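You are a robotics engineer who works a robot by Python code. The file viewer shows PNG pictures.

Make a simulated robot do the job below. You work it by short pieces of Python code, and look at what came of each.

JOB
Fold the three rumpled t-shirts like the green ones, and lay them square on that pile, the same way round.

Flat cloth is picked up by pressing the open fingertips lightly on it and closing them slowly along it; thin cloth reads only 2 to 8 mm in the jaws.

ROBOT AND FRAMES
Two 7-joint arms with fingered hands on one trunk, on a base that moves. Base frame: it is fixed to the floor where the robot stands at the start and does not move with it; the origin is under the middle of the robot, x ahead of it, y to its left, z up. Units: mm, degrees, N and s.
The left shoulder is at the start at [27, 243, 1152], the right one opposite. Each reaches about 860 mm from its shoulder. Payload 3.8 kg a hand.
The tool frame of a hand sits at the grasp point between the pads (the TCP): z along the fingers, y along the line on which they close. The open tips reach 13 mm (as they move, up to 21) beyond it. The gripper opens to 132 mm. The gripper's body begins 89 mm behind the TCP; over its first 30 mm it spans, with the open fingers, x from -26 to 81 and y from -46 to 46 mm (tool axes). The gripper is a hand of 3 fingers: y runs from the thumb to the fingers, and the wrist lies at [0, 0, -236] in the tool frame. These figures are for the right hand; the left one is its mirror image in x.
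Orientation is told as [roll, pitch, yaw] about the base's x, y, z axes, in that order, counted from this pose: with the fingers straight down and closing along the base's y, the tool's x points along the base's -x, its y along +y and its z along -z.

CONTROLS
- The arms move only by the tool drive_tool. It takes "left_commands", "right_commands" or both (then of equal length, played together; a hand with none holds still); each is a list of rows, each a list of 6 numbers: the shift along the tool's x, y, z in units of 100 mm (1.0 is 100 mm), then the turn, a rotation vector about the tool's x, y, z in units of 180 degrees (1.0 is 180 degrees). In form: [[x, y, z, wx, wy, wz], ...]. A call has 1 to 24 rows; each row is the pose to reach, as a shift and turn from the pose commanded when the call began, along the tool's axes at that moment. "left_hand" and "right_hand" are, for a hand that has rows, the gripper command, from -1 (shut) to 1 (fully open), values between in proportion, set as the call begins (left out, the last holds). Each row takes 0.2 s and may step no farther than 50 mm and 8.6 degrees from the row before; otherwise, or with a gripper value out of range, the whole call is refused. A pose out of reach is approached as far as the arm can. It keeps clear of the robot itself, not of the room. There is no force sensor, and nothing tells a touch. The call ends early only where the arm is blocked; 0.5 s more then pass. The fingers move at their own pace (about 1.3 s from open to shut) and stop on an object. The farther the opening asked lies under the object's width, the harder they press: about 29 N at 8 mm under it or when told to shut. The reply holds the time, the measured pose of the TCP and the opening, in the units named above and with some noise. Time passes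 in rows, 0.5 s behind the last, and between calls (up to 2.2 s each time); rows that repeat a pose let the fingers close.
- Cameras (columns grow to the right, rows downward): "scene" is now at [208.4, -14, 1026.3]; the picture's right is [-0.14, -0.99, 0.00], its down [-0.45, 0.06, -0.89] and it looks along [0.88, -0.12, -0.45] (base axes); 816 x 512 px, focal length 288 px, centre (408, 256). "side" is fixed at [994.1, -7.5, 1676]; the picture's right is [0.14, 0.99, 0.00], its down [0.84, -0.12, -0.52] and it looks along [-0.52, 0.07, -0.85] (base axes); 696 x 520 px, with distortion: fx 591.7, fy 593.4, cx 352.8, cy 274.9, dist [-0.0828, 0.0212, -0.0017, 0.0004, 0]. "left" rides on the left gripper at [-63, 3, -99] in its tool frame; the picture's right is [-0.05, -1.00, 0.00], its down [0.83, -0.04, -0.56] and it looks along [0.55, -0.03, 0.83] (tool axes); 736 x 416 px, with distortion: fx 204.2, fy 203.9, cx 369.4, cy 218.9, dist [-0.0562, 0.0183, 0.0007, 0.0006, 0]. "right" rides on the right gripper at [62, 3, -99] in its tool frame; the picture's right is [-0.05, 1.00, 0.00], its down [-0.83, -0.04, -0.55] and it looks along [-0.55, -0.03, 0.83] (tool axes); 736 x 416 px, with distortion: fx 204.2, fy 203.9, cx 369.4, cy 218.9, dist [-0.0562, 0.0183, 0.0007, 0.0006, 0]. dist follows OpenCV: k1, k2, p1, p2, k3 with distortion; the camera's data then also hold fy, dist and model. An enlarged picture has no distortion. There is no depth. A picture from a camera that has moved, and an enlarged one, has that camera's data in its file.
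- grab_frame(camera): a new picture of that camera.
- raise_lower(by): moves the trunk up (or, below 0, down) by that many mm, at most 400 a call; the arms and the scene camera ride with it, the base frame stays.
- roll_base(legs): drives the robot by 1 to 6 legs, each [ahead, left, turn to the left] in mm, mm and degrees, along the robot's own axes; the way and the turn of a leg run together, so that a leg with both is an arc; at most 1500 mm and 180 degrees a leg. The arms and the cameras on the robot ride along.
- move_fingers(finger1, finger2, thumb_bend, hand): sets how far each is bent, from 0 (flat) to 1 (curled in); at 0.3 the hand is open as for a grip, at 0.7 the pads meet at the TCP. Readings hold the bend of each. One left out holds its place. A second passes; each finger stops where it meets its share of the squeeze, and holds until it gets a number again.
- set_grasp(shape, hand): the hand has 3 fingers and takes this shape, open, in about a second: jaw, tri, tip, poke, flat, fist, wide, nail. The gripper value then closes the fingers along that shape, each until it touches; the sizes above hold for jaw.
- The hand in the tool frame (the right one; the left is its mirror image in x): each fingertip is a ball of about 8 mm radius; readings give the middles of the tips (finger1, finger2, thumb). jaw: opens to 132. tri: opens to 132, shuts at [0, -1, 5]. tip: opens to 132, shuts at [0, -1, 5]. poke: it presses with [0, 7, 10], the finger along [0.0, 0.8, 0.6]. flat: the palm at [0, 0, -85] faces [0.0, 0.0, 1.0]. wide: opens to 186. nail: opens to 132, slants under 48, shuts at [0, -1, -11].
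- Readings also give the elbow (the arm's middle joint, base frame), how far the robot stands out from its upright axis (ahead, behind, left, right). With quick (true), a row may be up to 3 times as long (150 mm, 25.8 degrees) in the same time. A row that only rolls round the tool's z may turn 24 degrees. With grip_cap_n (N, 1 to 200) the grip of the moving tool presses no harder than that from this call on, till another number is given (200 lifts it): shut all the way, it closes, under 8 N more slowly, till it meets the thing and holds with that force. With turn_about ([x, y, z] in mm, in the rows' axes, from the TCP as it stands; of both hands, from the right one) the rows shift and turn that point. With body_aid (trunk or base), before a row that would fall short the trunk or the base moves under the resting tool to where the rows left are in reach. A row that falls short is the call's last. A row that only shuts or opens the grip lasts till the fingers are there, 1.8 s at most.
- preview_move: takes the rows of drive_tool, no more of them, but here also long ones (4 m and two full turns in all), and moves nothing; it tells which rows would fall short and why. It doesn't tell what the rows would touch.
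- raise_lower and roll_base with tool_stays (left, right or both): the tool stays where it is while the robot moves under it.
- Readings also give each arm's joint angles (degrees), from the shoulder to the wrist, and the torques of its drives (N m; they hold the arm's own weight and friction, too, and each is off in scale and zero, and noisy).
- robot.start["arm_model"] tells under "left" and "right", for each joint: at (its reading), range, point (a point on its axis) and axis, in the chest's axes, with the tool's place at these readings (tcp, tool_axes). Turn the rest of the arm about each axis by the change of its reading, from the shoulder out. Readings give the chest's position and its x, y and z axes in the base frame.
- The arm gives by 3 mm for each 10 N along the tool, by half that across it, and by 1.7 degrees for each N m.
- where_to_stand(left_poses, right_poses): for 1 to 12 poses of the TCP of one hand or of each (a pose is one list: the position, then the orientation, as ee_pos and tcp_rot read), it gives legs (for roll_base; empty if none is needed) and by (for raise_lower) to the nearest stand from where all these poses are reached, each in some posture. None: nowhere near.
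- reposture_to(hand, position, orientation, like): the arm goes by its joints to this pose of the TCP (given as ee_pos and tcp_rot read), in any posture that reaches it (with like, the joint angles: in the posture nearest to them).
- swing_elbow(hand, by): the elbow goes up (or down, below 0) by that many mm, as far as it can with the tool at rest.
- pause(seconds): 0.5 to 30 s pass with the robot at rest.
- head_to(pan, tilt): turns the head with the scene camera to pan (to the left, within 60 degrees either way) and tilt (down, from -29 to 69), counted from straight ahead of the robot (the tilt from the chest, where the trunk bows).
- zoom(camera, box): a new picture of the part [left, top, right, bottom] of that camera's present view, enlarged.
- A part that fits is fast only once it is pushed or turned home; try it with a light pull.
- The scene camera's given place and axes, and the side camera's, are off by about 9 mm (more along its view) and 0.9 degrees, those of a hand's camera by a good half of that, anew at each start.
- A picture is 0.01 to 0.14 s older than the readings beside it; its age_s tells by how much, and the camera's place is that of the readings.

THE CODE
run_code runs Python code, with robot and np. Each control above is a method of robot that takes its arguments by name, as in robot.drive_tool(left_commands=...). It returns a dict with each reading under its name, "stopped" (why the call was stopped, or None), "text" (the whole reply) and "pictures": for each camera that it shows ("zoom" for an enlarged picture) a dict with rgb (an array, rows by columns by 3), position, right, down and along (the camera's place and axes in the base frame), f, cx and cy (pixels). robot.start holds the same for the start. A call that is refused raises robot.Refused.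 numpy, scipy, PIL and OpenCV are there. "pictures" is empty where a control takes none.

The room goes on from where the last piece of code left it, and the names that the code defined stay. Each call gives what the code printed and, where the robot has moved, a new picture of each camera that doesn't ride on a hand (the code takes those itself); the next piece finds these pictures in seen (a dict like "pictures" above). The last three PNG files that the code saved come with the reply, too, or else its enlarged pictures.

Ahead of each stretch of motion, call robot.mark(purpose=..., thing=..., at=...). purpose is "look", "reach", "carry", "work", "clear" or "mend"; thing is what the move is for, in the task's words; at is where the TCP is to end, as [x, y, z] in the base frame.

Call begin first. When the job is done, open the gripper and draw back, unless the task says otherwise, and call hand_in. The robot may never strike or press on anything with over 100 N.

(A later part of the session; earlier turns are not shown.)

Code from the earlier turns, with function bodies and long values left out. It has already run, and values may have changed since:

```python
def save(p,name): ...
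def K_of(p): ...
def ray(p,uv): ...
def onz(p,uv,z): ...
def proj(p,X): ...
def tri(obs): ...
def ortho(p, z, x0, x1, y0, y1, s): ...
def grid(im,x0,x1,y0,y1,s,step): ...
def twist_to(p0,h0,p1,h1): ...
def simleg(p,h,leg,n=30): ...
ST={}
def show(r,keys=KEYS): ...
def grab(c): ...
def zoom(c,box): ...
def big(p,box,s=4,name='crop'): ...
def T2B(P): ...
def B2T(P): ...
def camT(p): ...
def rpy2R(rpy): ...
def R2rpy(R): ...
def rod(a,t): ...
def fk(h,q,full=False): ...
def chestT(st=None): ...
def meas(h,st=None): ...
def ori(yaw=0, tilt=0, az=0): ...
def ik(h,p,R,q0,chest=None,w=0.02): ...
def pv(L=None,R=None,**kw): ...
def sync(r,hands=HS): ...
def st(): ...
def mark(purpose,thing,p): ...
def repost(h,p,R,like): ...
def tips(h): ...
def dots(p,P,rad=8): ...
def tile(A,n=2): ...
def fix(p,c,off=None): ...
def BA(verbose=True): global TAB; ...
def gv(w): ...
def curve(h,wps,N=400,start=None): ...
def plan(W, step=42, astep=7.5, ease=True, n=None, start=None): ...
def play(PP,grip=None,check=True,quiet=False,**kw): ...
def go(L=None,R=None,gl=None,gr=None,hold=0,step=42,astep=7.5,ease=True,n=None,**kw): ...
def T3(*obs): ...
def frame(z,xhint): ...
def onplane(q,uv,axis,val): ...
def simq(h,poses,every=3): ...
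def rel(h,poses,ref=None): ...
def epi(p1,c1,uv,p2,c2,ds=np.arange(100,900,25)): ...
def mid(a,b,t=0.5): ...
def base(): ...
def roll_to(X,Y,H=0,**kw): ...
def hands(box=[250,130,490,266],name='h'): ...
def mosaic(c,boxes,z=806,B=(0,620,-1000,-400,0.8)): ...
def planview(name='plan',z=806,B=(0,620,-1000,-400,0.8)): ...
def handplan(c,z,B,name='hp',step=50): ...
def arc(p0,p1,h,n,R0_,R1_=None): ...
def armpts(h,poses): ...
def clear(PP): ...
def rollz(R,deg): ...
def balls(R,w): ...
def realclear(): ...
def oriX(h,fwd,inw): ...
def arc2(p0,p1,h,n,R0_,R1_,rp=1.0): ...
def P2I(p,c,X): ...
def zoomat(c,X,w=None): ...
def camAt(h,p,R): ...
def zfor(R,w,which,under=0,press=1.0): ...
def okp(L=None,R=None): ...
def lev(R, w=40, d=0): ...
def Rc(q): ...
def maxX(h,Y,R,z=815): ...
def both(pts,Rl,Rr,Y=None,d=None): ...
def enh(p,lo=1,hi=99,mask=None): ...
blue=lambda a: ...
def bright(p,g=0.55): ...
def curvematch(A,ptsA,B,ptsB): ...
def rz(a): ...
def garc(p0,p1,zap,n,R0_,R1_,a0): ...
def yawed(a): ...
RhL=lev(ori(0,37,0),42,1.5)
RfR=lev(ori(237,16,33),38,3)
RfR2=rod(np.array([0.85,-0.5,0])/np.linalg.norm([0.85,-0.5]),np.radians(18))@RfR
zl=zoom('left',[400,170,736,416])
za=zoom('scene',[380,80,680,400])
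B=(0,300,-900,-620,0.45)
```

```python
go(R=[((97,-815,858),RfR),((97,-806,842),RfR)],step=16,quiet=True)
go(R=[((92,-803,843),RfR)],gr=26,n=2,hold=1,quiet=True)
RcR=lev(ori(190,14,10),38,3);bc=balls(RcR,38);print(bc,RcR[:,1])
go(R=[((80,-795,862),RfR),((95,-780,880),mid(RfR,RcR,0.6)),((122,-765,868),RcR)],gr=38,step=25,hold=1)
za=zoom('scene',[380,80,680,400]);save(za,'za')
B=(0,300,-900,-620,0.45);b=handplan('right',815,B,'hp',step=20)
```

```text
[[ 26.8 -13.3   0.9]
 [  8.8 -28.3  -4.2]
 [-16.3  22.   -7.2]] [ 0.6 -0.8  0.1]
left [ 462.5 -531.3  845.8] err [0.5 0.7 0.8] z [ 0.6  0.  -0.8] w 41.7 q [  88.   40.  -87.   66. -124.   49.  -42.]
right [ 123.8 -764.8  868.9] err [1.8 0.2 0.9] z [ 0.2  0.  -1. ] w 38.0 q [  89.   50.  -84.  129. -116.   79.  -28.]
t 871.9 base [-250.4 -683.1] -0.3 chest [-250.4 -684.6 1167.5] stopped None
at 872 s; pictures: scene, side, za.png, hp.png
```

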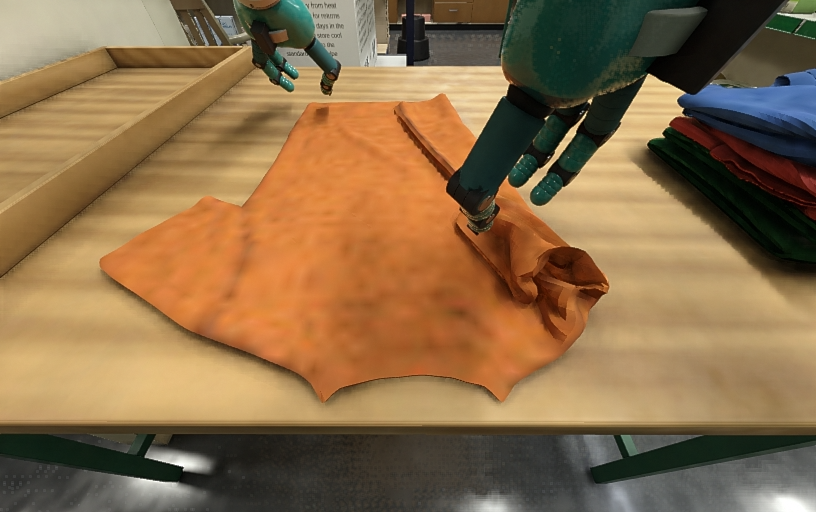

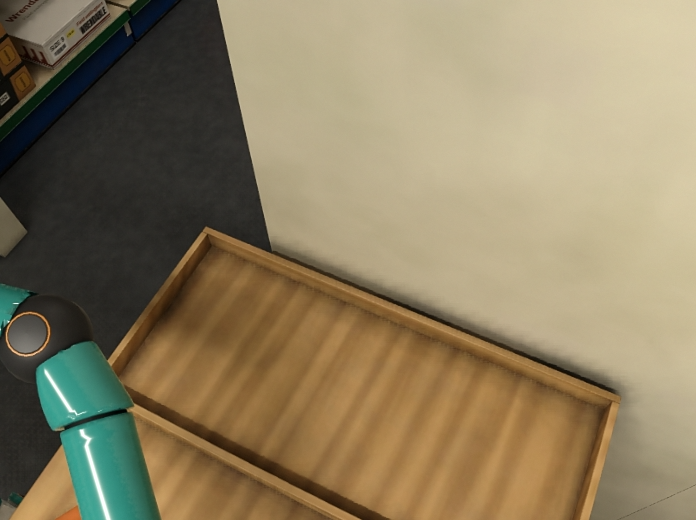

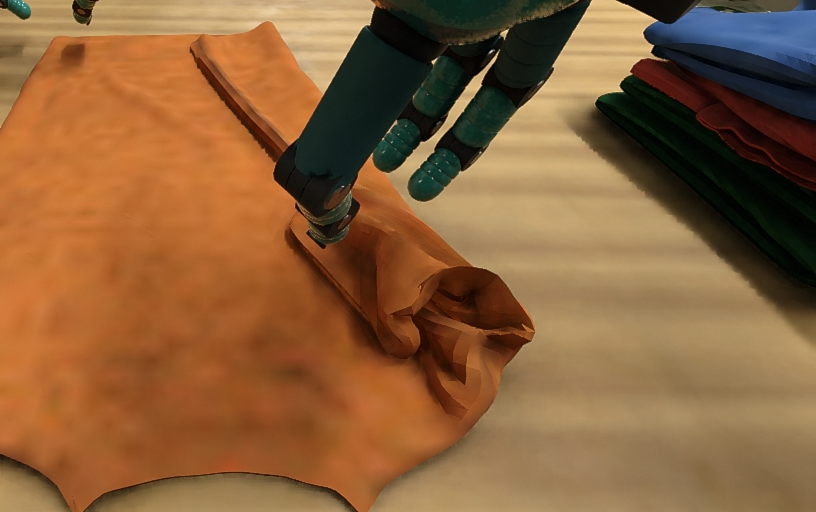

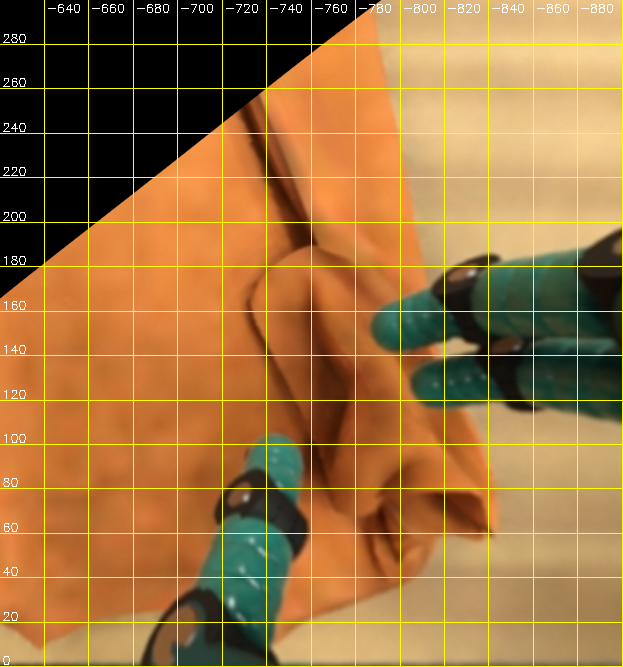

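```python
RcR2=rod(np.array([0,0,1.]),np.radians(-10))@lev(ori(190,14,10),34,3);bc=balls(RcR2,34);print(bc)
th=np.array([118,-738,814.2]);pC=th-bc[2];print(pC,pC+bc)
mark('mend','orange t-shirt (right cuff)',pC)
go(R=[(pC+[0,0,18],RcR2),(pC+[0,0,-0.8],RcR2)],gr=34,n=4,hold=1,quiet=True);print(tips('right'))
pC2=pC+[2,-4,0.5]
go(R=[(pC2,RcR2)],gr=0,n=3,hold=3,grip_cap_n=7,quiet=True);print(tips('right'),ST['right_grip_width'])
go(R=[(pC2+[8,12,24],RcR2)],n=3,hold=1,grip_cap_n=12)
zr=zoom('right',[200,60,540,330]);save(zr,'zr')
za=zoom('scene',[350,130,650,420]);save(za,'za')
```

```text
[[ 23.7 -15.2   0.8]
 [  3.7 -27.6  -4.2]
 [-12.   22.3  -7.1]]
[ 130.  -760.3  821.3] [[ 153.7 -775.5  822.1]
 [ 133.7 -787.9  817.1]
 [ 118.  -738.   814.2]]
[[ 154.5 -772.3  822.9]
 [ 134.2 -784.9  817.8]
 [ 118.1 -735.4  815. ]]
[[ 146.  -760.5  820.4]
 [ 127.5 -776.   815.8]
 [ 129.1 -756.8  817.3]] 0.1
left [ 462.5 -531.2  845.9] err [0.5 0.8 0.9] z [ 0.6  0.  -0.8] w 41.7 q [  88.   40.  -87.   66. -124.   49.  -42.]
right [ 141.  -752.5  846.4] err [ 1.  -0.2  0.6] z [ 0.2 -0.  -1. ] w 0.1 q [  87.   45.  -84.  122. -118.   81.  -22.]
t 876.7 base [-250.4 -683.1] -0.3 chest [-250.5 -684.5 1167.5] stopped None
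at 878 s; pictures: scene, side, zr.png, za.png
```

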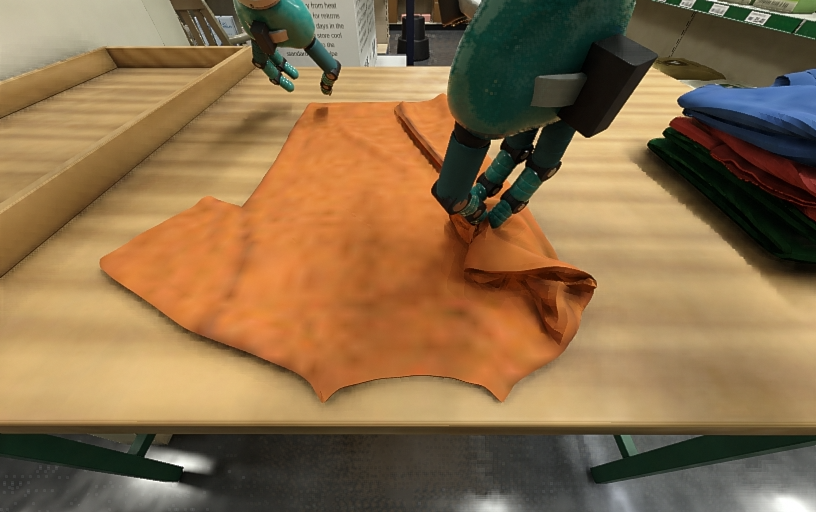

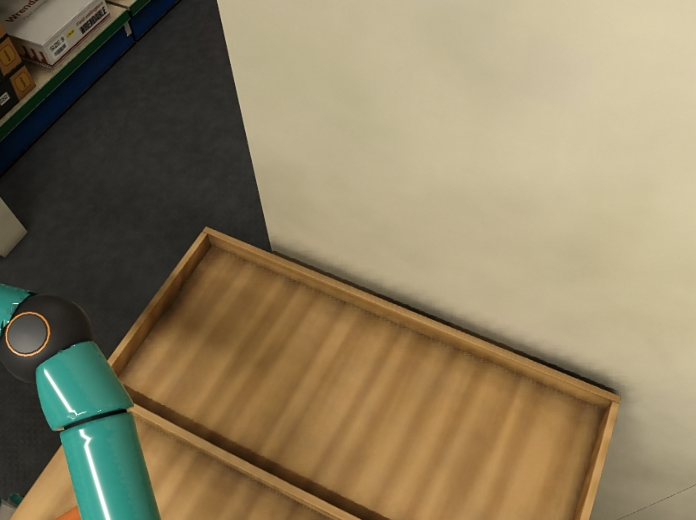

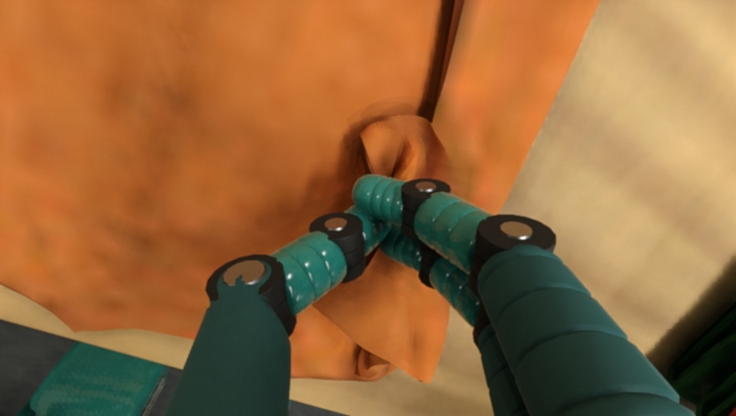

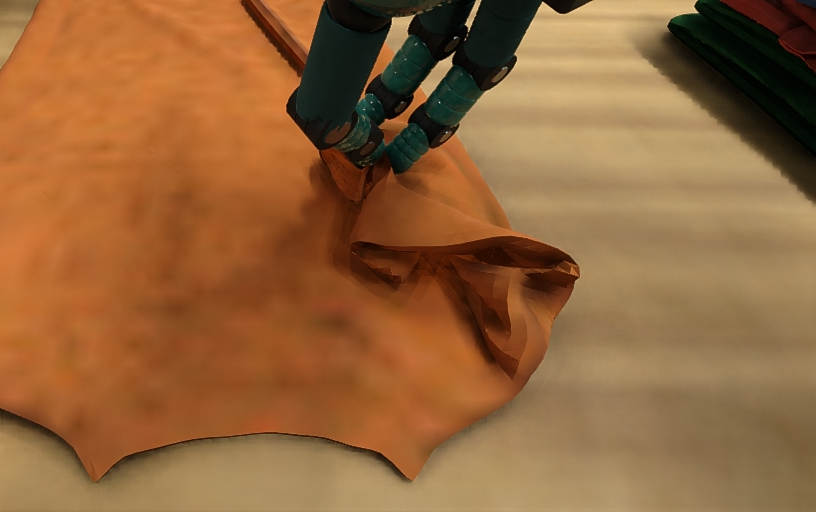

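```python
RcR3=rod(np.array([0,0,1.]),np.radians(-35))@RcR2
go(R=[((152,-722,856),mid(RcR2,RcR3,0.5)),((160,-685,852),RcR3)],step=15,hold=1)
planview('plan',z=810,B=(-40,540,-860,-360,0.65))
B=(0,300,-860,-580,0.45);b=handplan('right',815,B,'hp',step=20)
```

```text
left [ 462.6 -531.4  845.9] err [0.6 0.6 0.9] z [ 0.6  0.  -0.8] w 41.7 q [  88.   40.  -87.   66. -124.   49.  -42.]
right [ 159.6 -684.2  854.3] err [-0.4  0.8  2.3] z [ 0.2 -0.1 -1. ] w 0.1 q [  89.   27.  -80.  103. -112.   93.    9.]
t 882.6 base [-250.4 -683.1] -0.3 chest [-250.4 -684.6 1167.5] stopped None
at 884 s; pictures: scene, side, plan.png, hp.png
```

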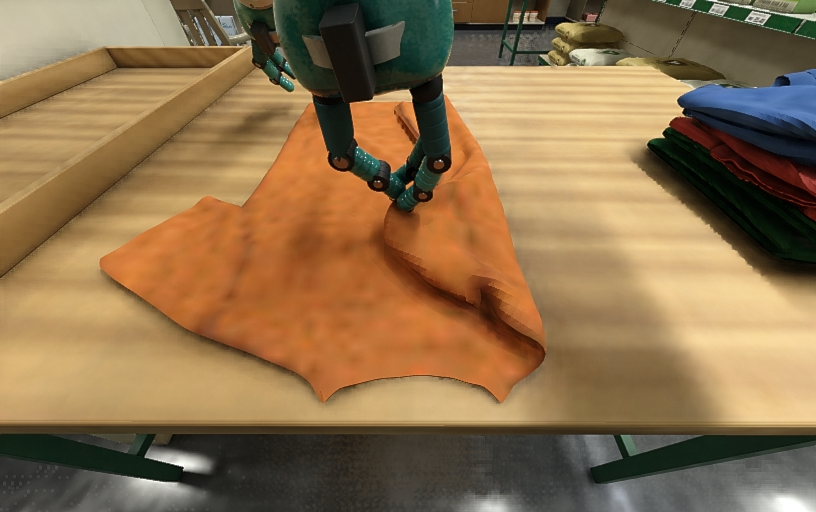

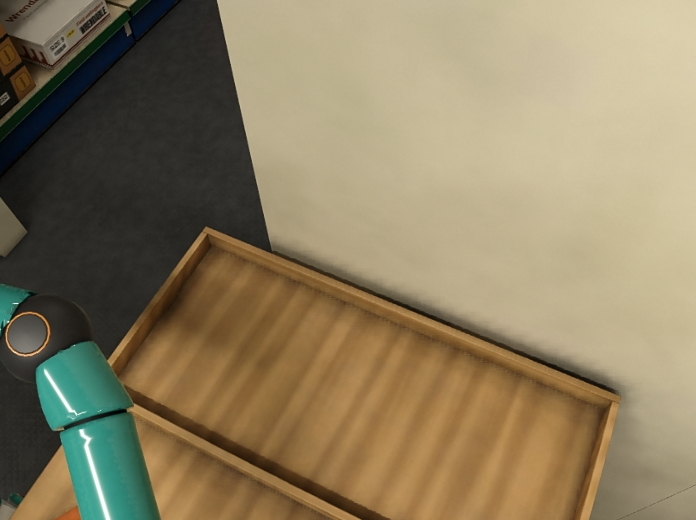

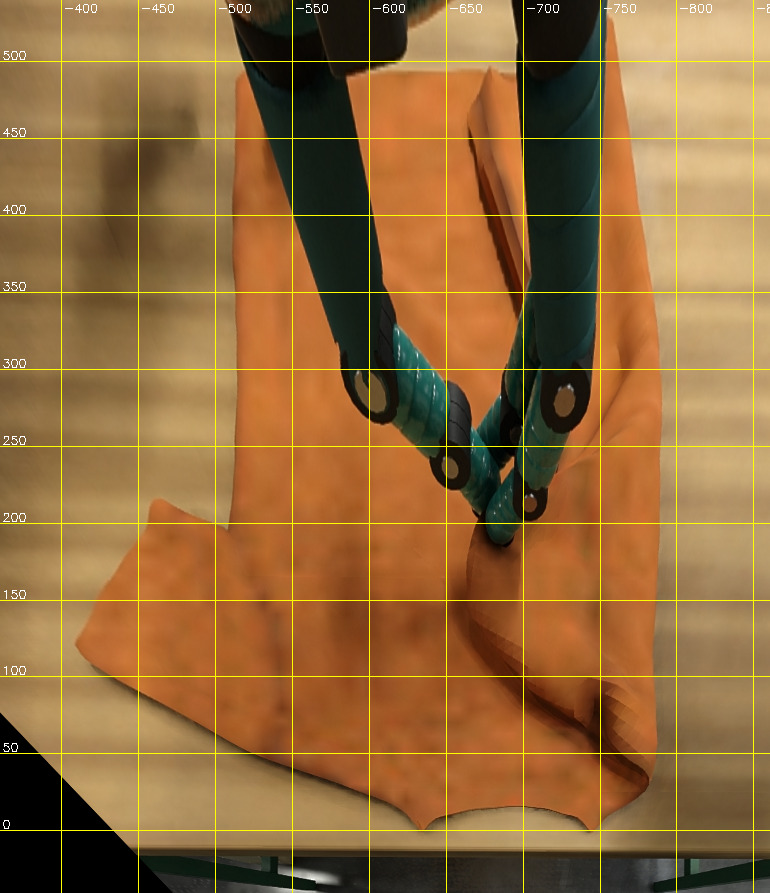

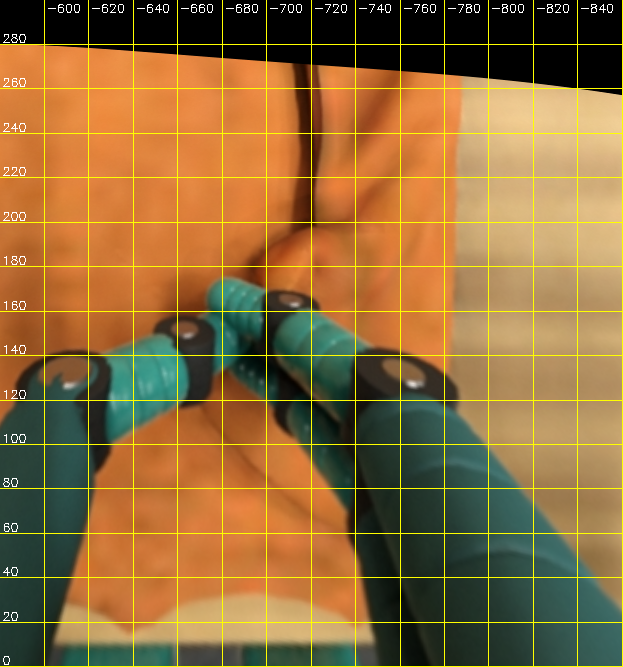

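```python
go(R=[((164,-673,857),RcR3),((163,-677,842),RcR3),((161,-687,828),RcR3)],step=12,quiet=True)
go(R=[((163,-683,827),RcR3)],gr=34,n=3,quiet=True)
RhF=lev(ori(180,36,5),30,3)
go(R=[((168,-676,850),RcR3),((250,-690,890),mid(RcR3,RhF,0.4)),((400,-700,880),RhF),((455,-700,862),RhF)],gr=32,step=34,hold=1)
planview('plan',z=812,B=(-40,540,-860,-360,0.65))
B=(300,540,-840,-600,0.4);b=handplan('right',815,B,'hp',step=20)
za=zoom('scene',[320,170,600,410]);save(za,'za')
```

```text
left [ 462.5 -531.3  846.1] err [0.5 0.7 1.1] z [ 0.6  0.  -0.8] w 41.7 q [  88.   40.  -87.   66. -124.   49.  -42.]
right [ 456.2 -696.5  863.1] err [1.2 3.5 1.1] z [ 0.6  0.1 -0.8] w 32.4 q [  92.   21.  -83.   54. -122.   54.  -52.]
t 890.2 base [-250.4 -683.2] -0.3 chest [-250.5 -684.6 1167.5] stopped None
at 890 s; pictures: scene, side, plan.png, hp.png, za.png
```

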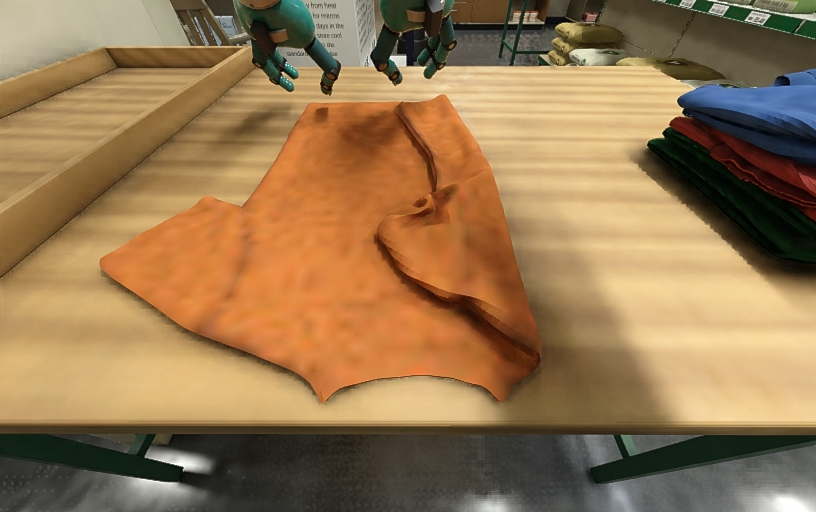

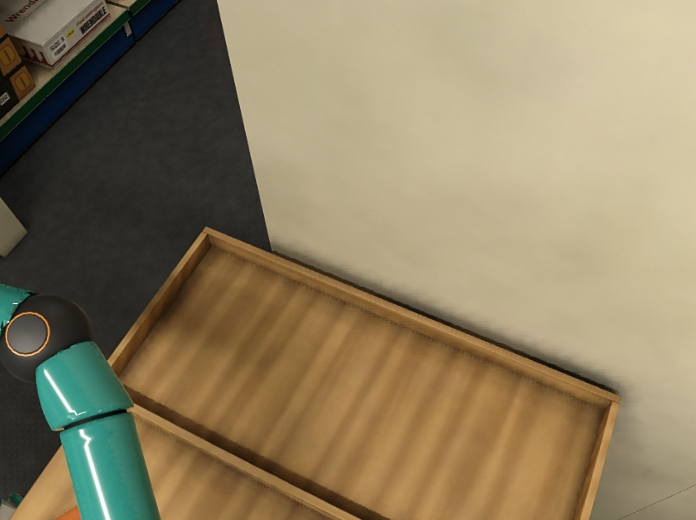

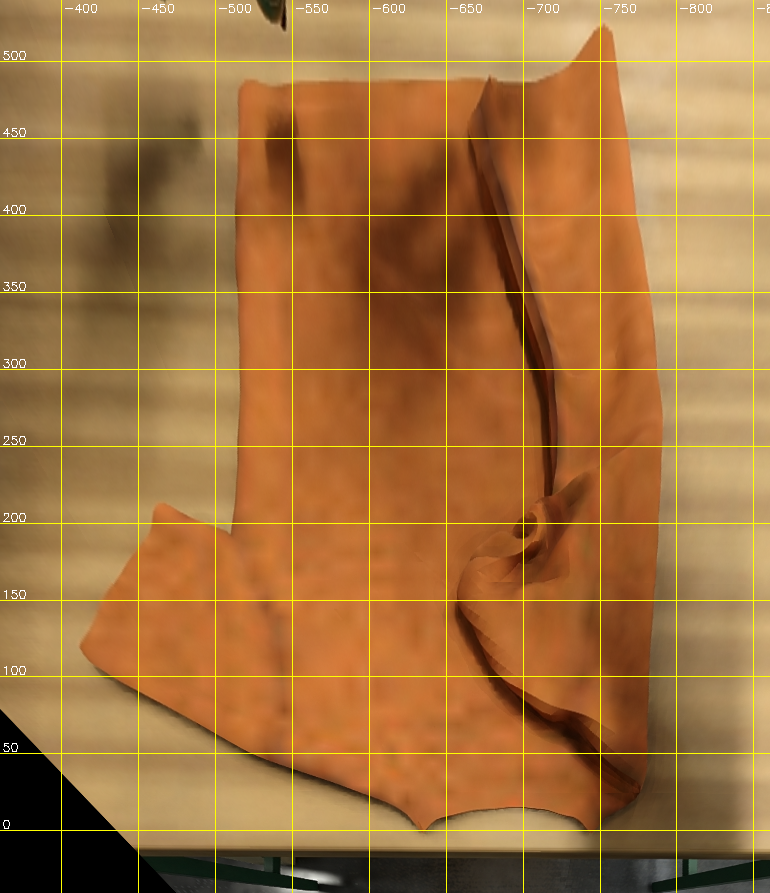

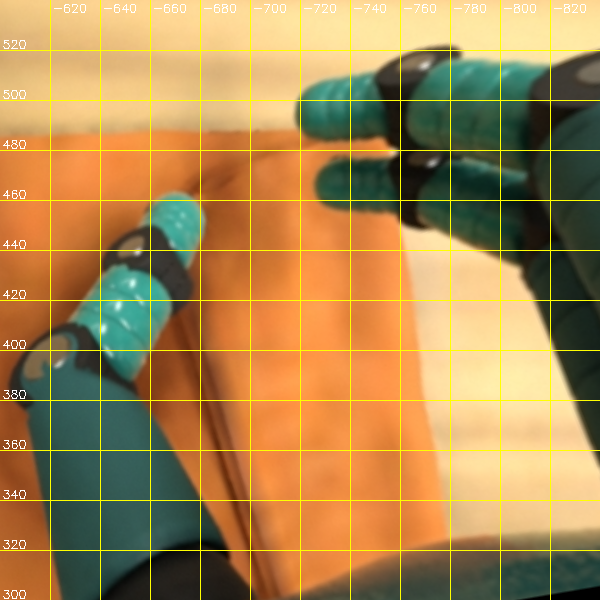

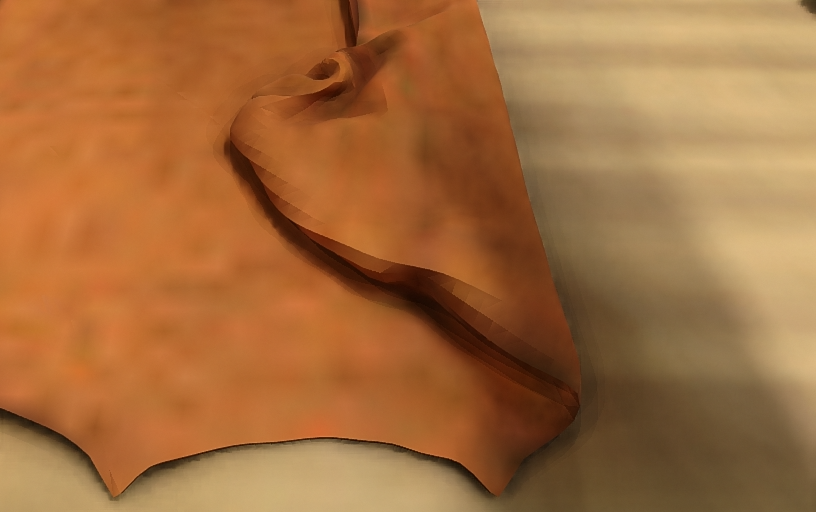

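```python
RhG=lev(ori(185,28,5),36,3);bg=balls(RhG,36);print(bg)
th=np.array([432,-658,814.2]);pD=th-bg[2];print(pD,pD+bg)
mark('mend','orange t-shirt (right flap at the hem)',pD)
go(R=[(pD+[3,-2,20],RhG),(pD+[0,-1,-1.2],RhG)],gr=36,n=4,hold=1,quiet=True);print(tips('right'))
zr=zoom('right',[200,60,540,330]);save(zr,'zr0')
pD2=pD+[1,-6,0]
go(R=[(pD2,RhG)],gr=0,n=3,hold=3,grip_cap_n=7,quiet=True);print(tips('right'),ST['right_grip_width'])
go(R=[(pD2+[2,-10,28],RhG)],n=3,hold=1,grip_cap_n=12)
zr=zoom('right',[200,60,540,330]);save(zr,'zr')
za=zoom('scene',[340,60,520,200]);save(za,'za')
```

```text
[[ 22.4 -17.7   5.4]
 [  3.6 -28.4  -5.1]
 [ -9.2  24.3  -8.3]]
[ 441.2 -682.3  822.5] [[ 463.6 -700.1  827.9]
 [ 444.8 -710.7  817.4]
 [ 432.  -658.   814.2]]
[[ 465.1 -699.1  830. ]
 [ 446.3 -710.4  819.6]
 [ 432.8 -657.6  817.1]]
[[ 458.9 -686.8  823.4]
 [ 440.5 -697.5  812.6]
 [ 441.1 -677.3  816.6]] 0.0
left [ 462.5 -531.1  845.8] err [0.5 0.9 0.8] z [ 0.6  0.  -0.8] w 41.7 q [  88.   40.  -87.   66. -124.   49.  -42.]
right [ 443.8 -696.6  853.4] err [-0.4  1.8  2.9] z [ 0.5  0.  -0.9] w 0.0 q [  93.   18.  -80.   45. -113.   58.  -63.]
t 894.6 base [-250.4 -683.1] -0.3 chest [-250.5 -684.5 1167.5] stopped None
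at 896 s; pictures: scene, side, zr0.png, zr.png, za.png
```

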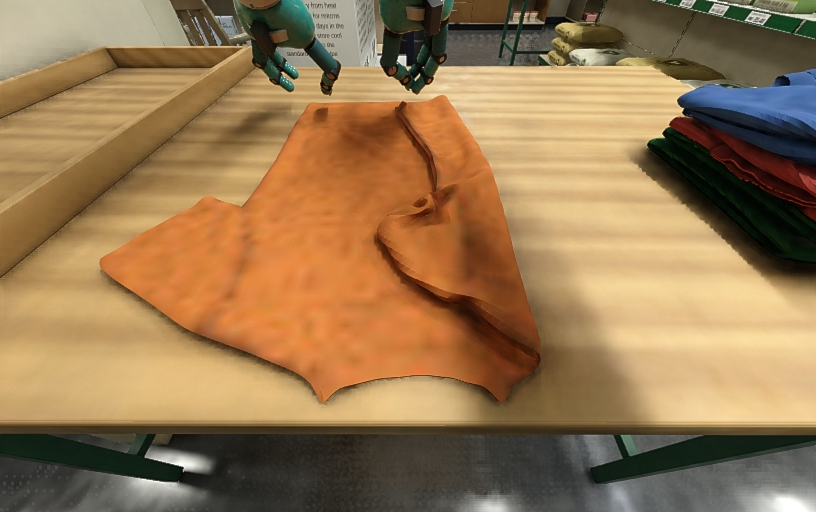

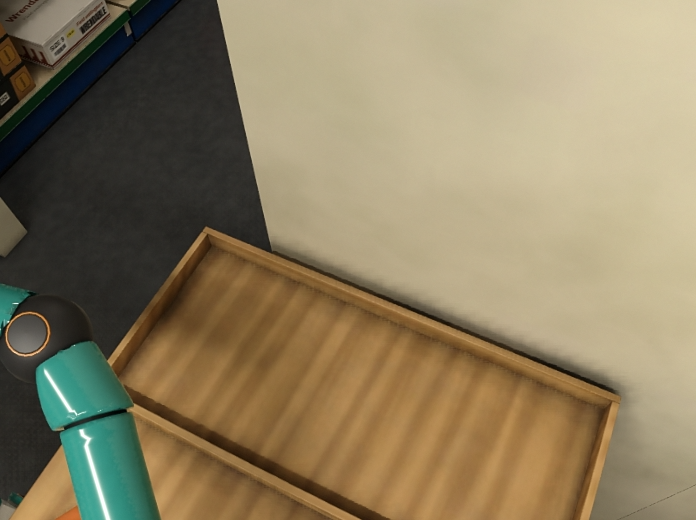

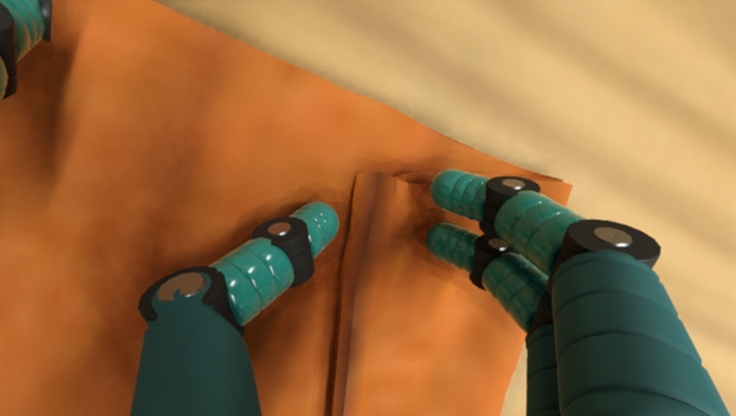

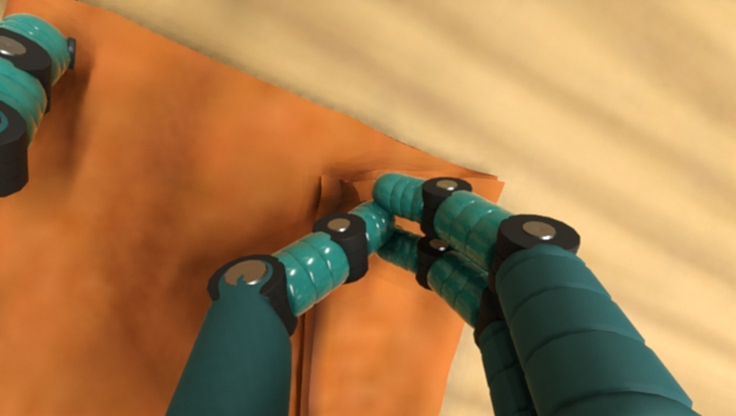

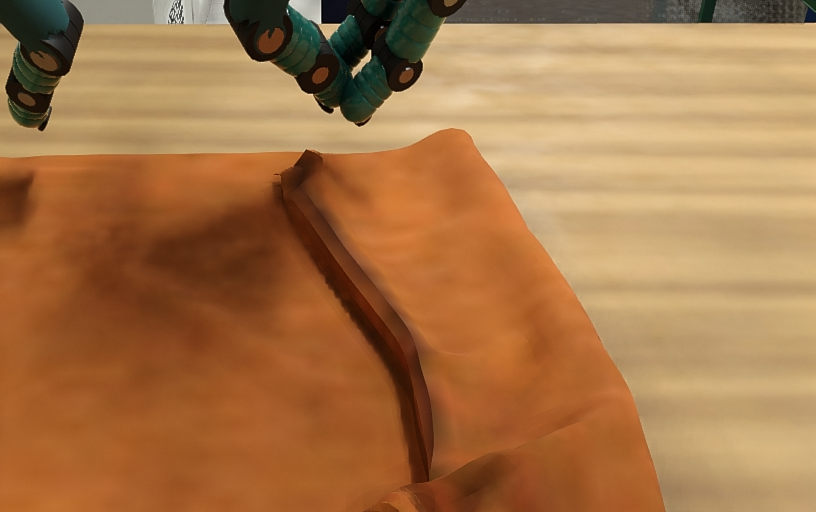

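```python
go(R=[(pD+[0,0,18],RhG)],gr=36,n=3,hold=1,quiet=True)
go(R=[(pD+[0,-1,-5],RhG)],n=3,hold=1,quiet=True);print(tips('right'))
pD2=pD+[1,-5,-3]
go(R=[(pD2,RhG)],gr=0,n=3,hold=3,grip_cap_n=7,quiet=True);print(tips('right'),ST['right_grip_width'])
go(R=[(pD2+[2,-10,28],RhG)],n=3,hold=1,grip_cap_n=12)
zr=zoom('right',[200,60,540,330]);save(zr,'zr')
za=zoom('scene',[340,60,520,200]);save(za,'za')
```

```text
[[ 464.  -699.9  825.9]
 [ 445.  -710.6  815.3]
 [ 431.6 -657.8  812.6]]
[[ 456.9 -687.4  824.8]
 [ 438.8 -698.5  814.5]
 [ 440.6 -678.3  816.4]] 0.1
left [ 462.6 -531.3  846. ] err [0.6 0.7 1. ] z [ 0.6  0.  -0.8] w 41.7 q [  88.   40.  -87.   66. -124.   49.  -42.]
right [ 444.1 -696.5  850. ] err [-0.2  0.8  2.5] z [ 0.5  0.  -0.9] w 0.1 q [  92.   18.  -81.   46. -113.   57.  -63.]
t 903.7 base [-250.4 -683.1] -0.3 chest [-250.5 -684.6 1167.5] stopped None
at 904 s; pictures: scene, side, zr.png, za.png
```

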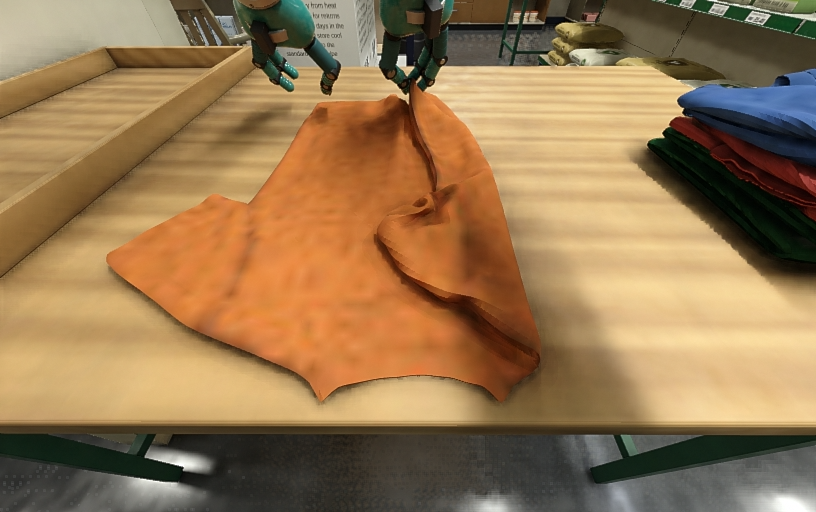

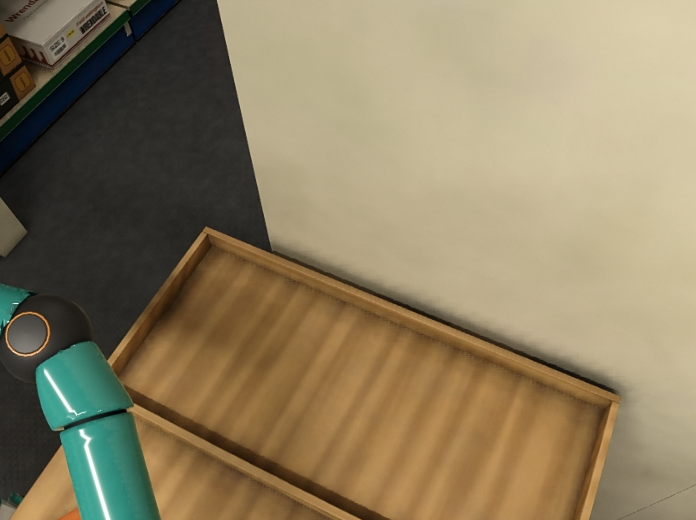

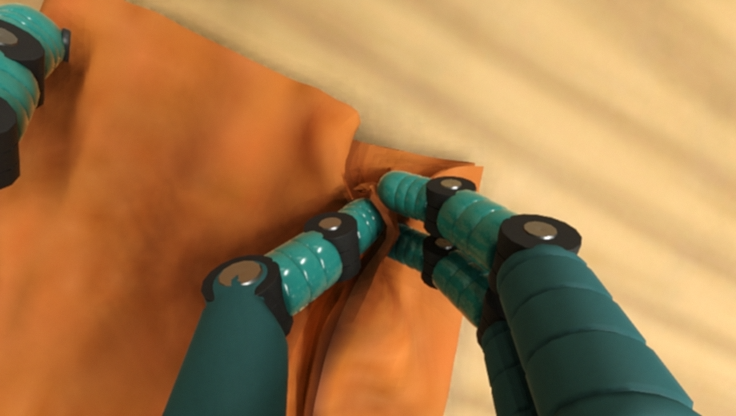

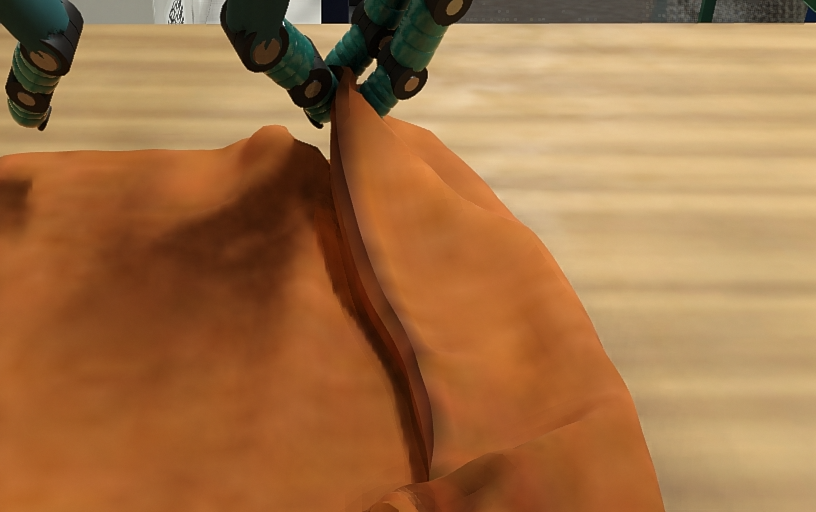

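```python
go(R=[((448,-745,878),RhG),((454,-795,874),RhG),((458,-790,856),RhG),((459,-755,846),RhG),((460,-726,830),RhG)],step=20,hold=1)
planview('plan',z=812,B=(-40,540,-860,-360,0.65))
B=(300,540,-840,-600,0.4);b=handplan('right',815,B,'hp',step=20)
```

```text
left [ 462.5 -531.5  846. ] err [0.5 0.5 1. ] z [ 0.6  0.  -0.8] w 41.7 q [  88.   40.  -87.   66. -124.   49.  -42.]
right [ 461.2 -725.4  831.3] err [1.2 0.6 1.3] z [ 0.5  0.  -0.9] w 0.1 q [  90.   18.  -80.   39. -110.   54.  -70.]
t 906.4 base [-250.4 -683.2] -0.3 chest [-250.5 -684.6 1167.5] stopped None
at 907 s; pictures: scene, side, plan.png, hp.png
```

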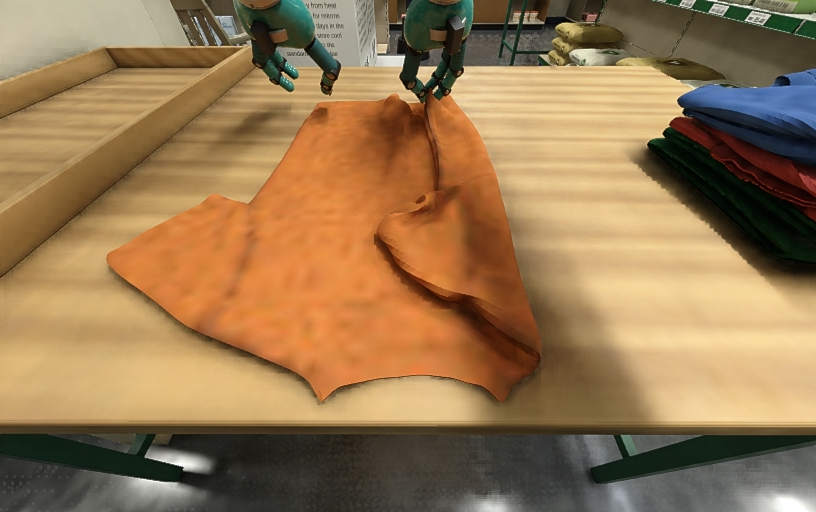

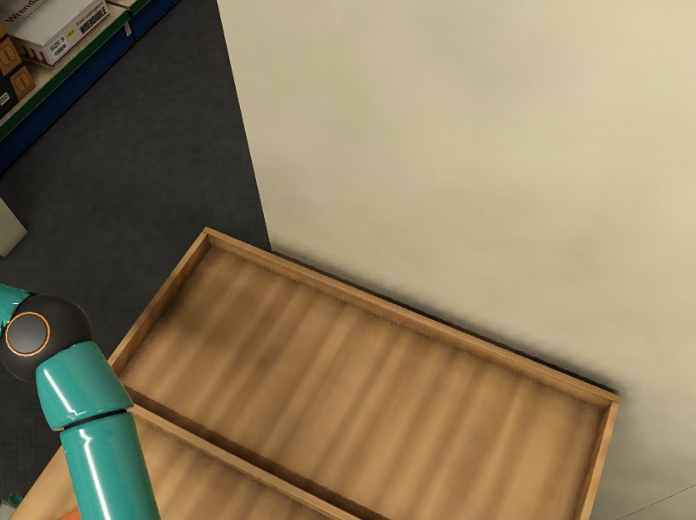

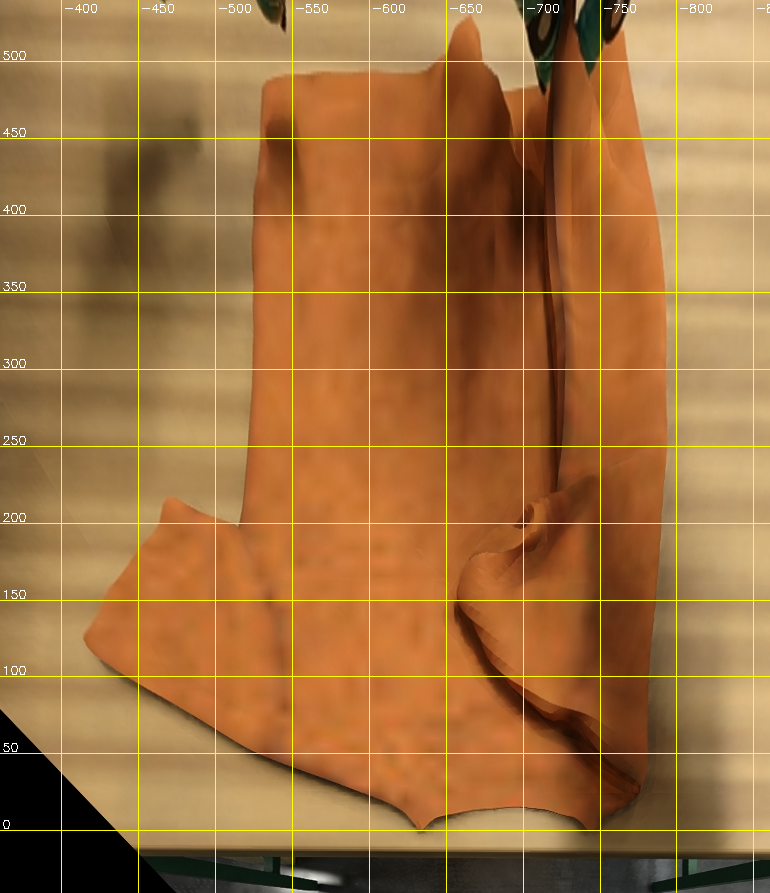

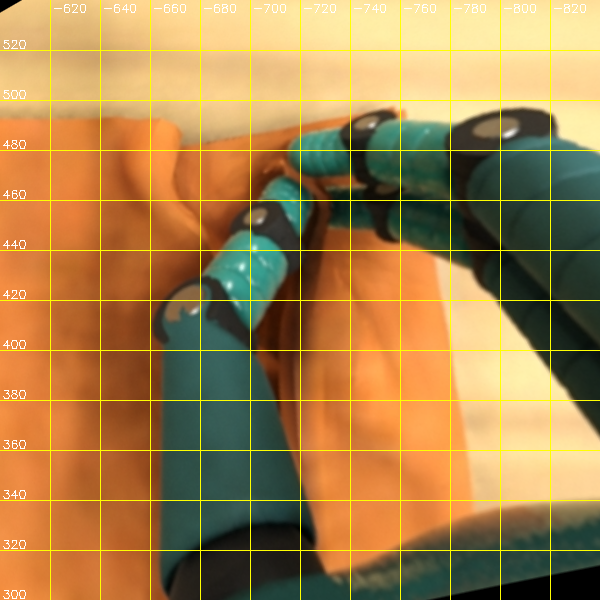

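```python
go(R=[((460,-726,819),RhG),((460,-742,819),RhG)],n=4,hold=1,quiet=True);print(tips('right'))
go(R=[((460,-738,826),RhG)],gr=26,n=2,hold=1,quiet=True)
RSw=lev(ori(225,31,47),42,2);print(balls(RSw,42),zfor(RSw,42,'t'))
pS=np.array([93,-488,815.])
mark('reach','orange t-shirt (left sleeve and hem corner)',pS)
WR=[((456,-732,855),RhG),((340,-690,900),mid(RhG,RSw,0.3)),((190,-570,895),mid(RhG,RSw,0.75)),(pS+[0,0,35],RSw)]
WL=[((462,-534,846),RhL),((463,-538,845),RhL),((464,-542,843),RhL),((465,-545,840),RhL)]
PP=plan({'left':WL,'right':WR});clear(PP);pv(L=PP['left'],R=PP['right'])
go(L=WL,R=WR,gr=42,hold=1);print(realclear())
B=(380,560,-660,-460,0.35);a=handplan('left',803,B,None,step=20)
B=(20,200,-580,-380,0.35);b=handplan('right',805,B,None,step=20)
save({'rgb':np.hstack([a,b])},'hp')
planview('plan',z=810,B=(-40,540,-860,-360,0.65))
```

```text
[[ 475.  -739.4  823.6]
 [ 455.8 -751.5  813.1]
 [ 459.2 -733.   817. ]]
[[ 31.1  -2.1   6. ]
 [ 22.9 -21.3  -5.8]
 [-24.7  15.6  -7.9]] 815.4461460015655
arm axis distance [159, 148, 150, 139, 120, 103, 99, 102, 108, 118, 134, 154, 165]
every row is in reach
left [ 464.6 -545.9  840.5] err [-0.4 -0.9  0.5] z [ 0.6  0.  -0.8] w 41.7 q [  88.   37.  -87.   63. -124.   49.  -42.]
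right [  95.4 -487.8  849.5] err [ 2.4  0.2 -0.5] z [ 0.3  0.4 -0.9] w 42.6 q [  93.   11.  -87.  104. -135.   70.  -32.]
t 911.7 base [-250.4 -683.1] -0.3 chest [-250.5 -684.5 1167.5] stopped None
210.56698280373558
at 912 s; pictures: scene, side, hp.png, plan.png
```

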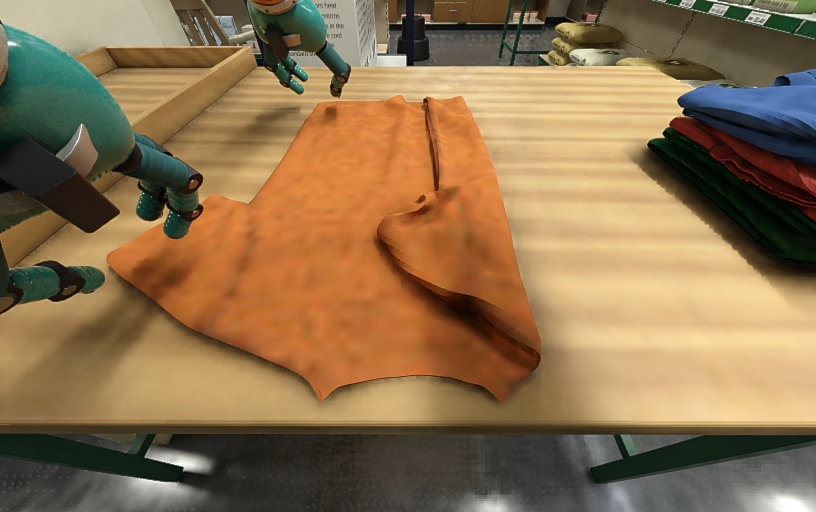

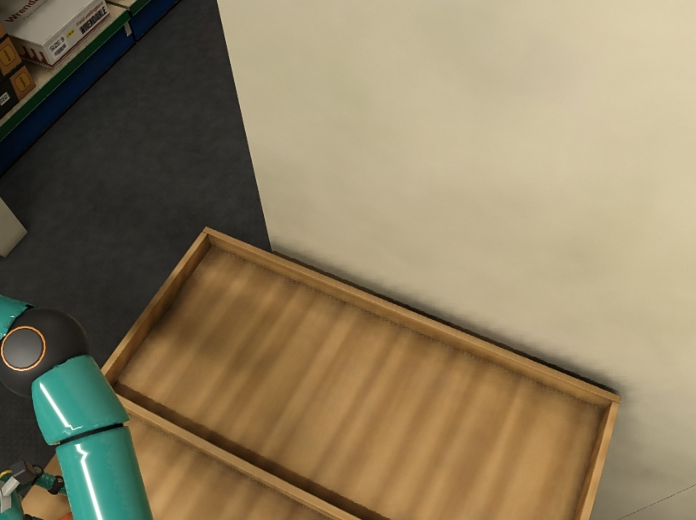

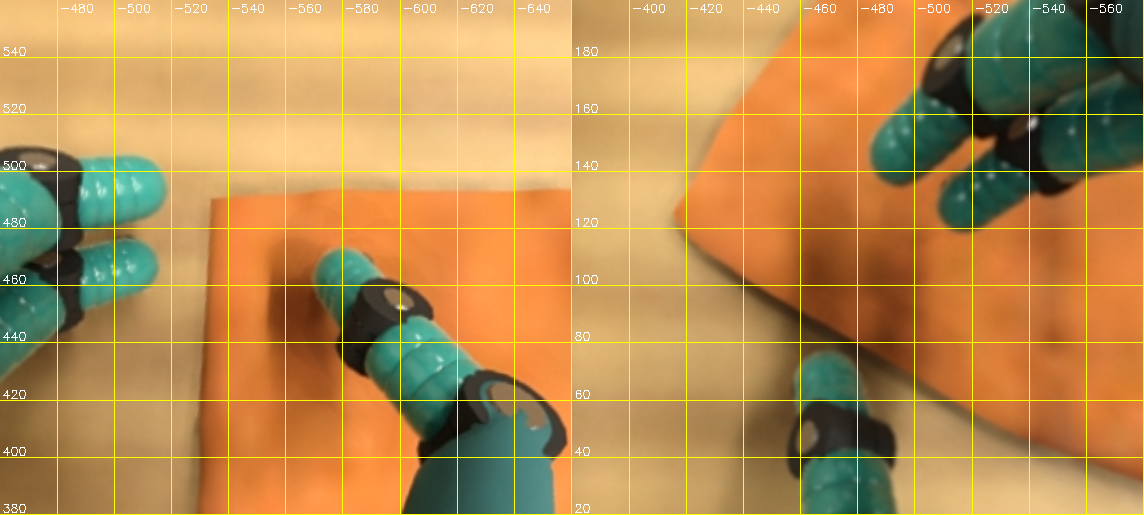

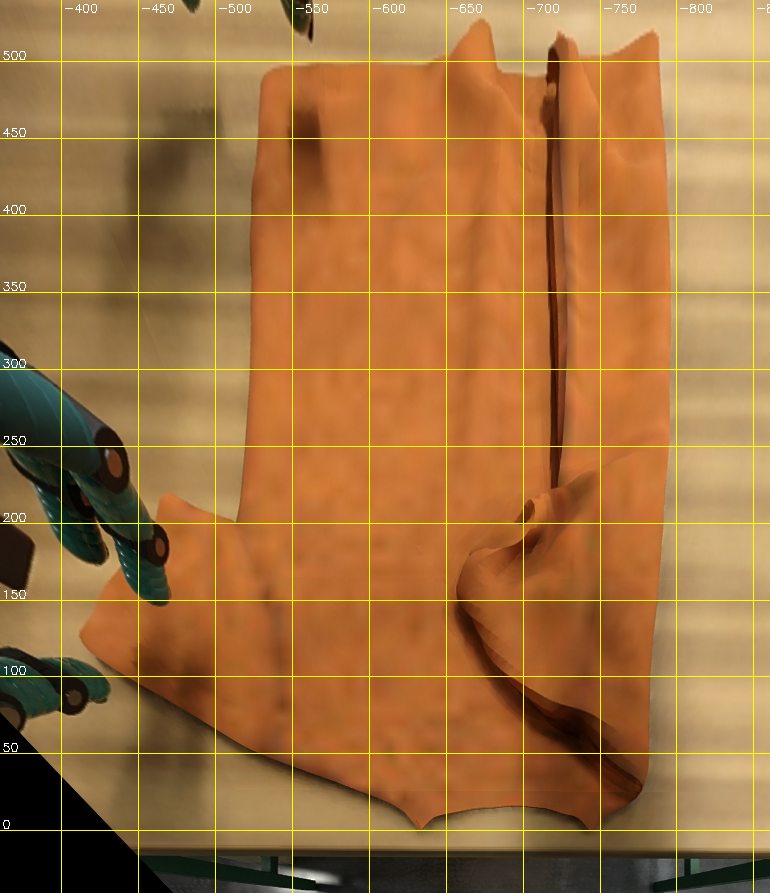

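```python
pS=np.array([119,-452,814.]);pH=np.array([465,-551,814.5])
mark('reach','orange t-shirt (left sleeve and hem corner)',pS)
go(L=[(pH+[0,0,20],RhL),(pH,RhL)],R=[(pS+[-2,-2,24],RSw),(pS,RSw)],n=5,hold=1,quiet=True)
print(tips('left'),tips('right'))
pS2=pS+[8,-4.5,0];pH2=pH+[0,-7,0]
go(L=[(pH2,RhL)],R=[(pS2,RSw)],gl=0,gr=0,n=4,hold=3,grip_cap_n=7,quiet=True)
mark('work','orange t-shirt (fold left side in)',(128,-717,848))
go(L=[((465,-558,834),RhL)],R=[((127,-463,848),RSw)],n=3,hold=1,grip_cap_n=13)
hands([230,110,510,300])
planview('plan',z=806,B=(-40,540,-860,-360,0.65))
```

```text
[[ 482.2 -527.9  827.5]
 [ 463.1 -521.1  813.6]
 [ 460.9 -580.6  812.3]] [[ 149.3 -451.1  825. ]
 [ 140.6 -470.6  812.9]
 [  95.3 -435.7  813. ]]
left [ 463.3 -559.1  833.1] err [-1.7 -1.1 -0.9] z [ 0.6  0.  -0.8] w 0.0 q [  88.   35.  -87.   62. -125.   49.  -41.]
right [ 128.8 -461.8  848.3] err [1.8 1.2 0.3] z [ 0.3  0.4 -0.9] w 0.0 q [  94.    8.  -86.   94. -131.   65.  -39.]
t 917.8 base [-250.4 -683.1] -0.3 chest [-252.2 -684.8 1167.3] stopped None
at 921 s; pictures: scene, side, h.png, plan.png
```

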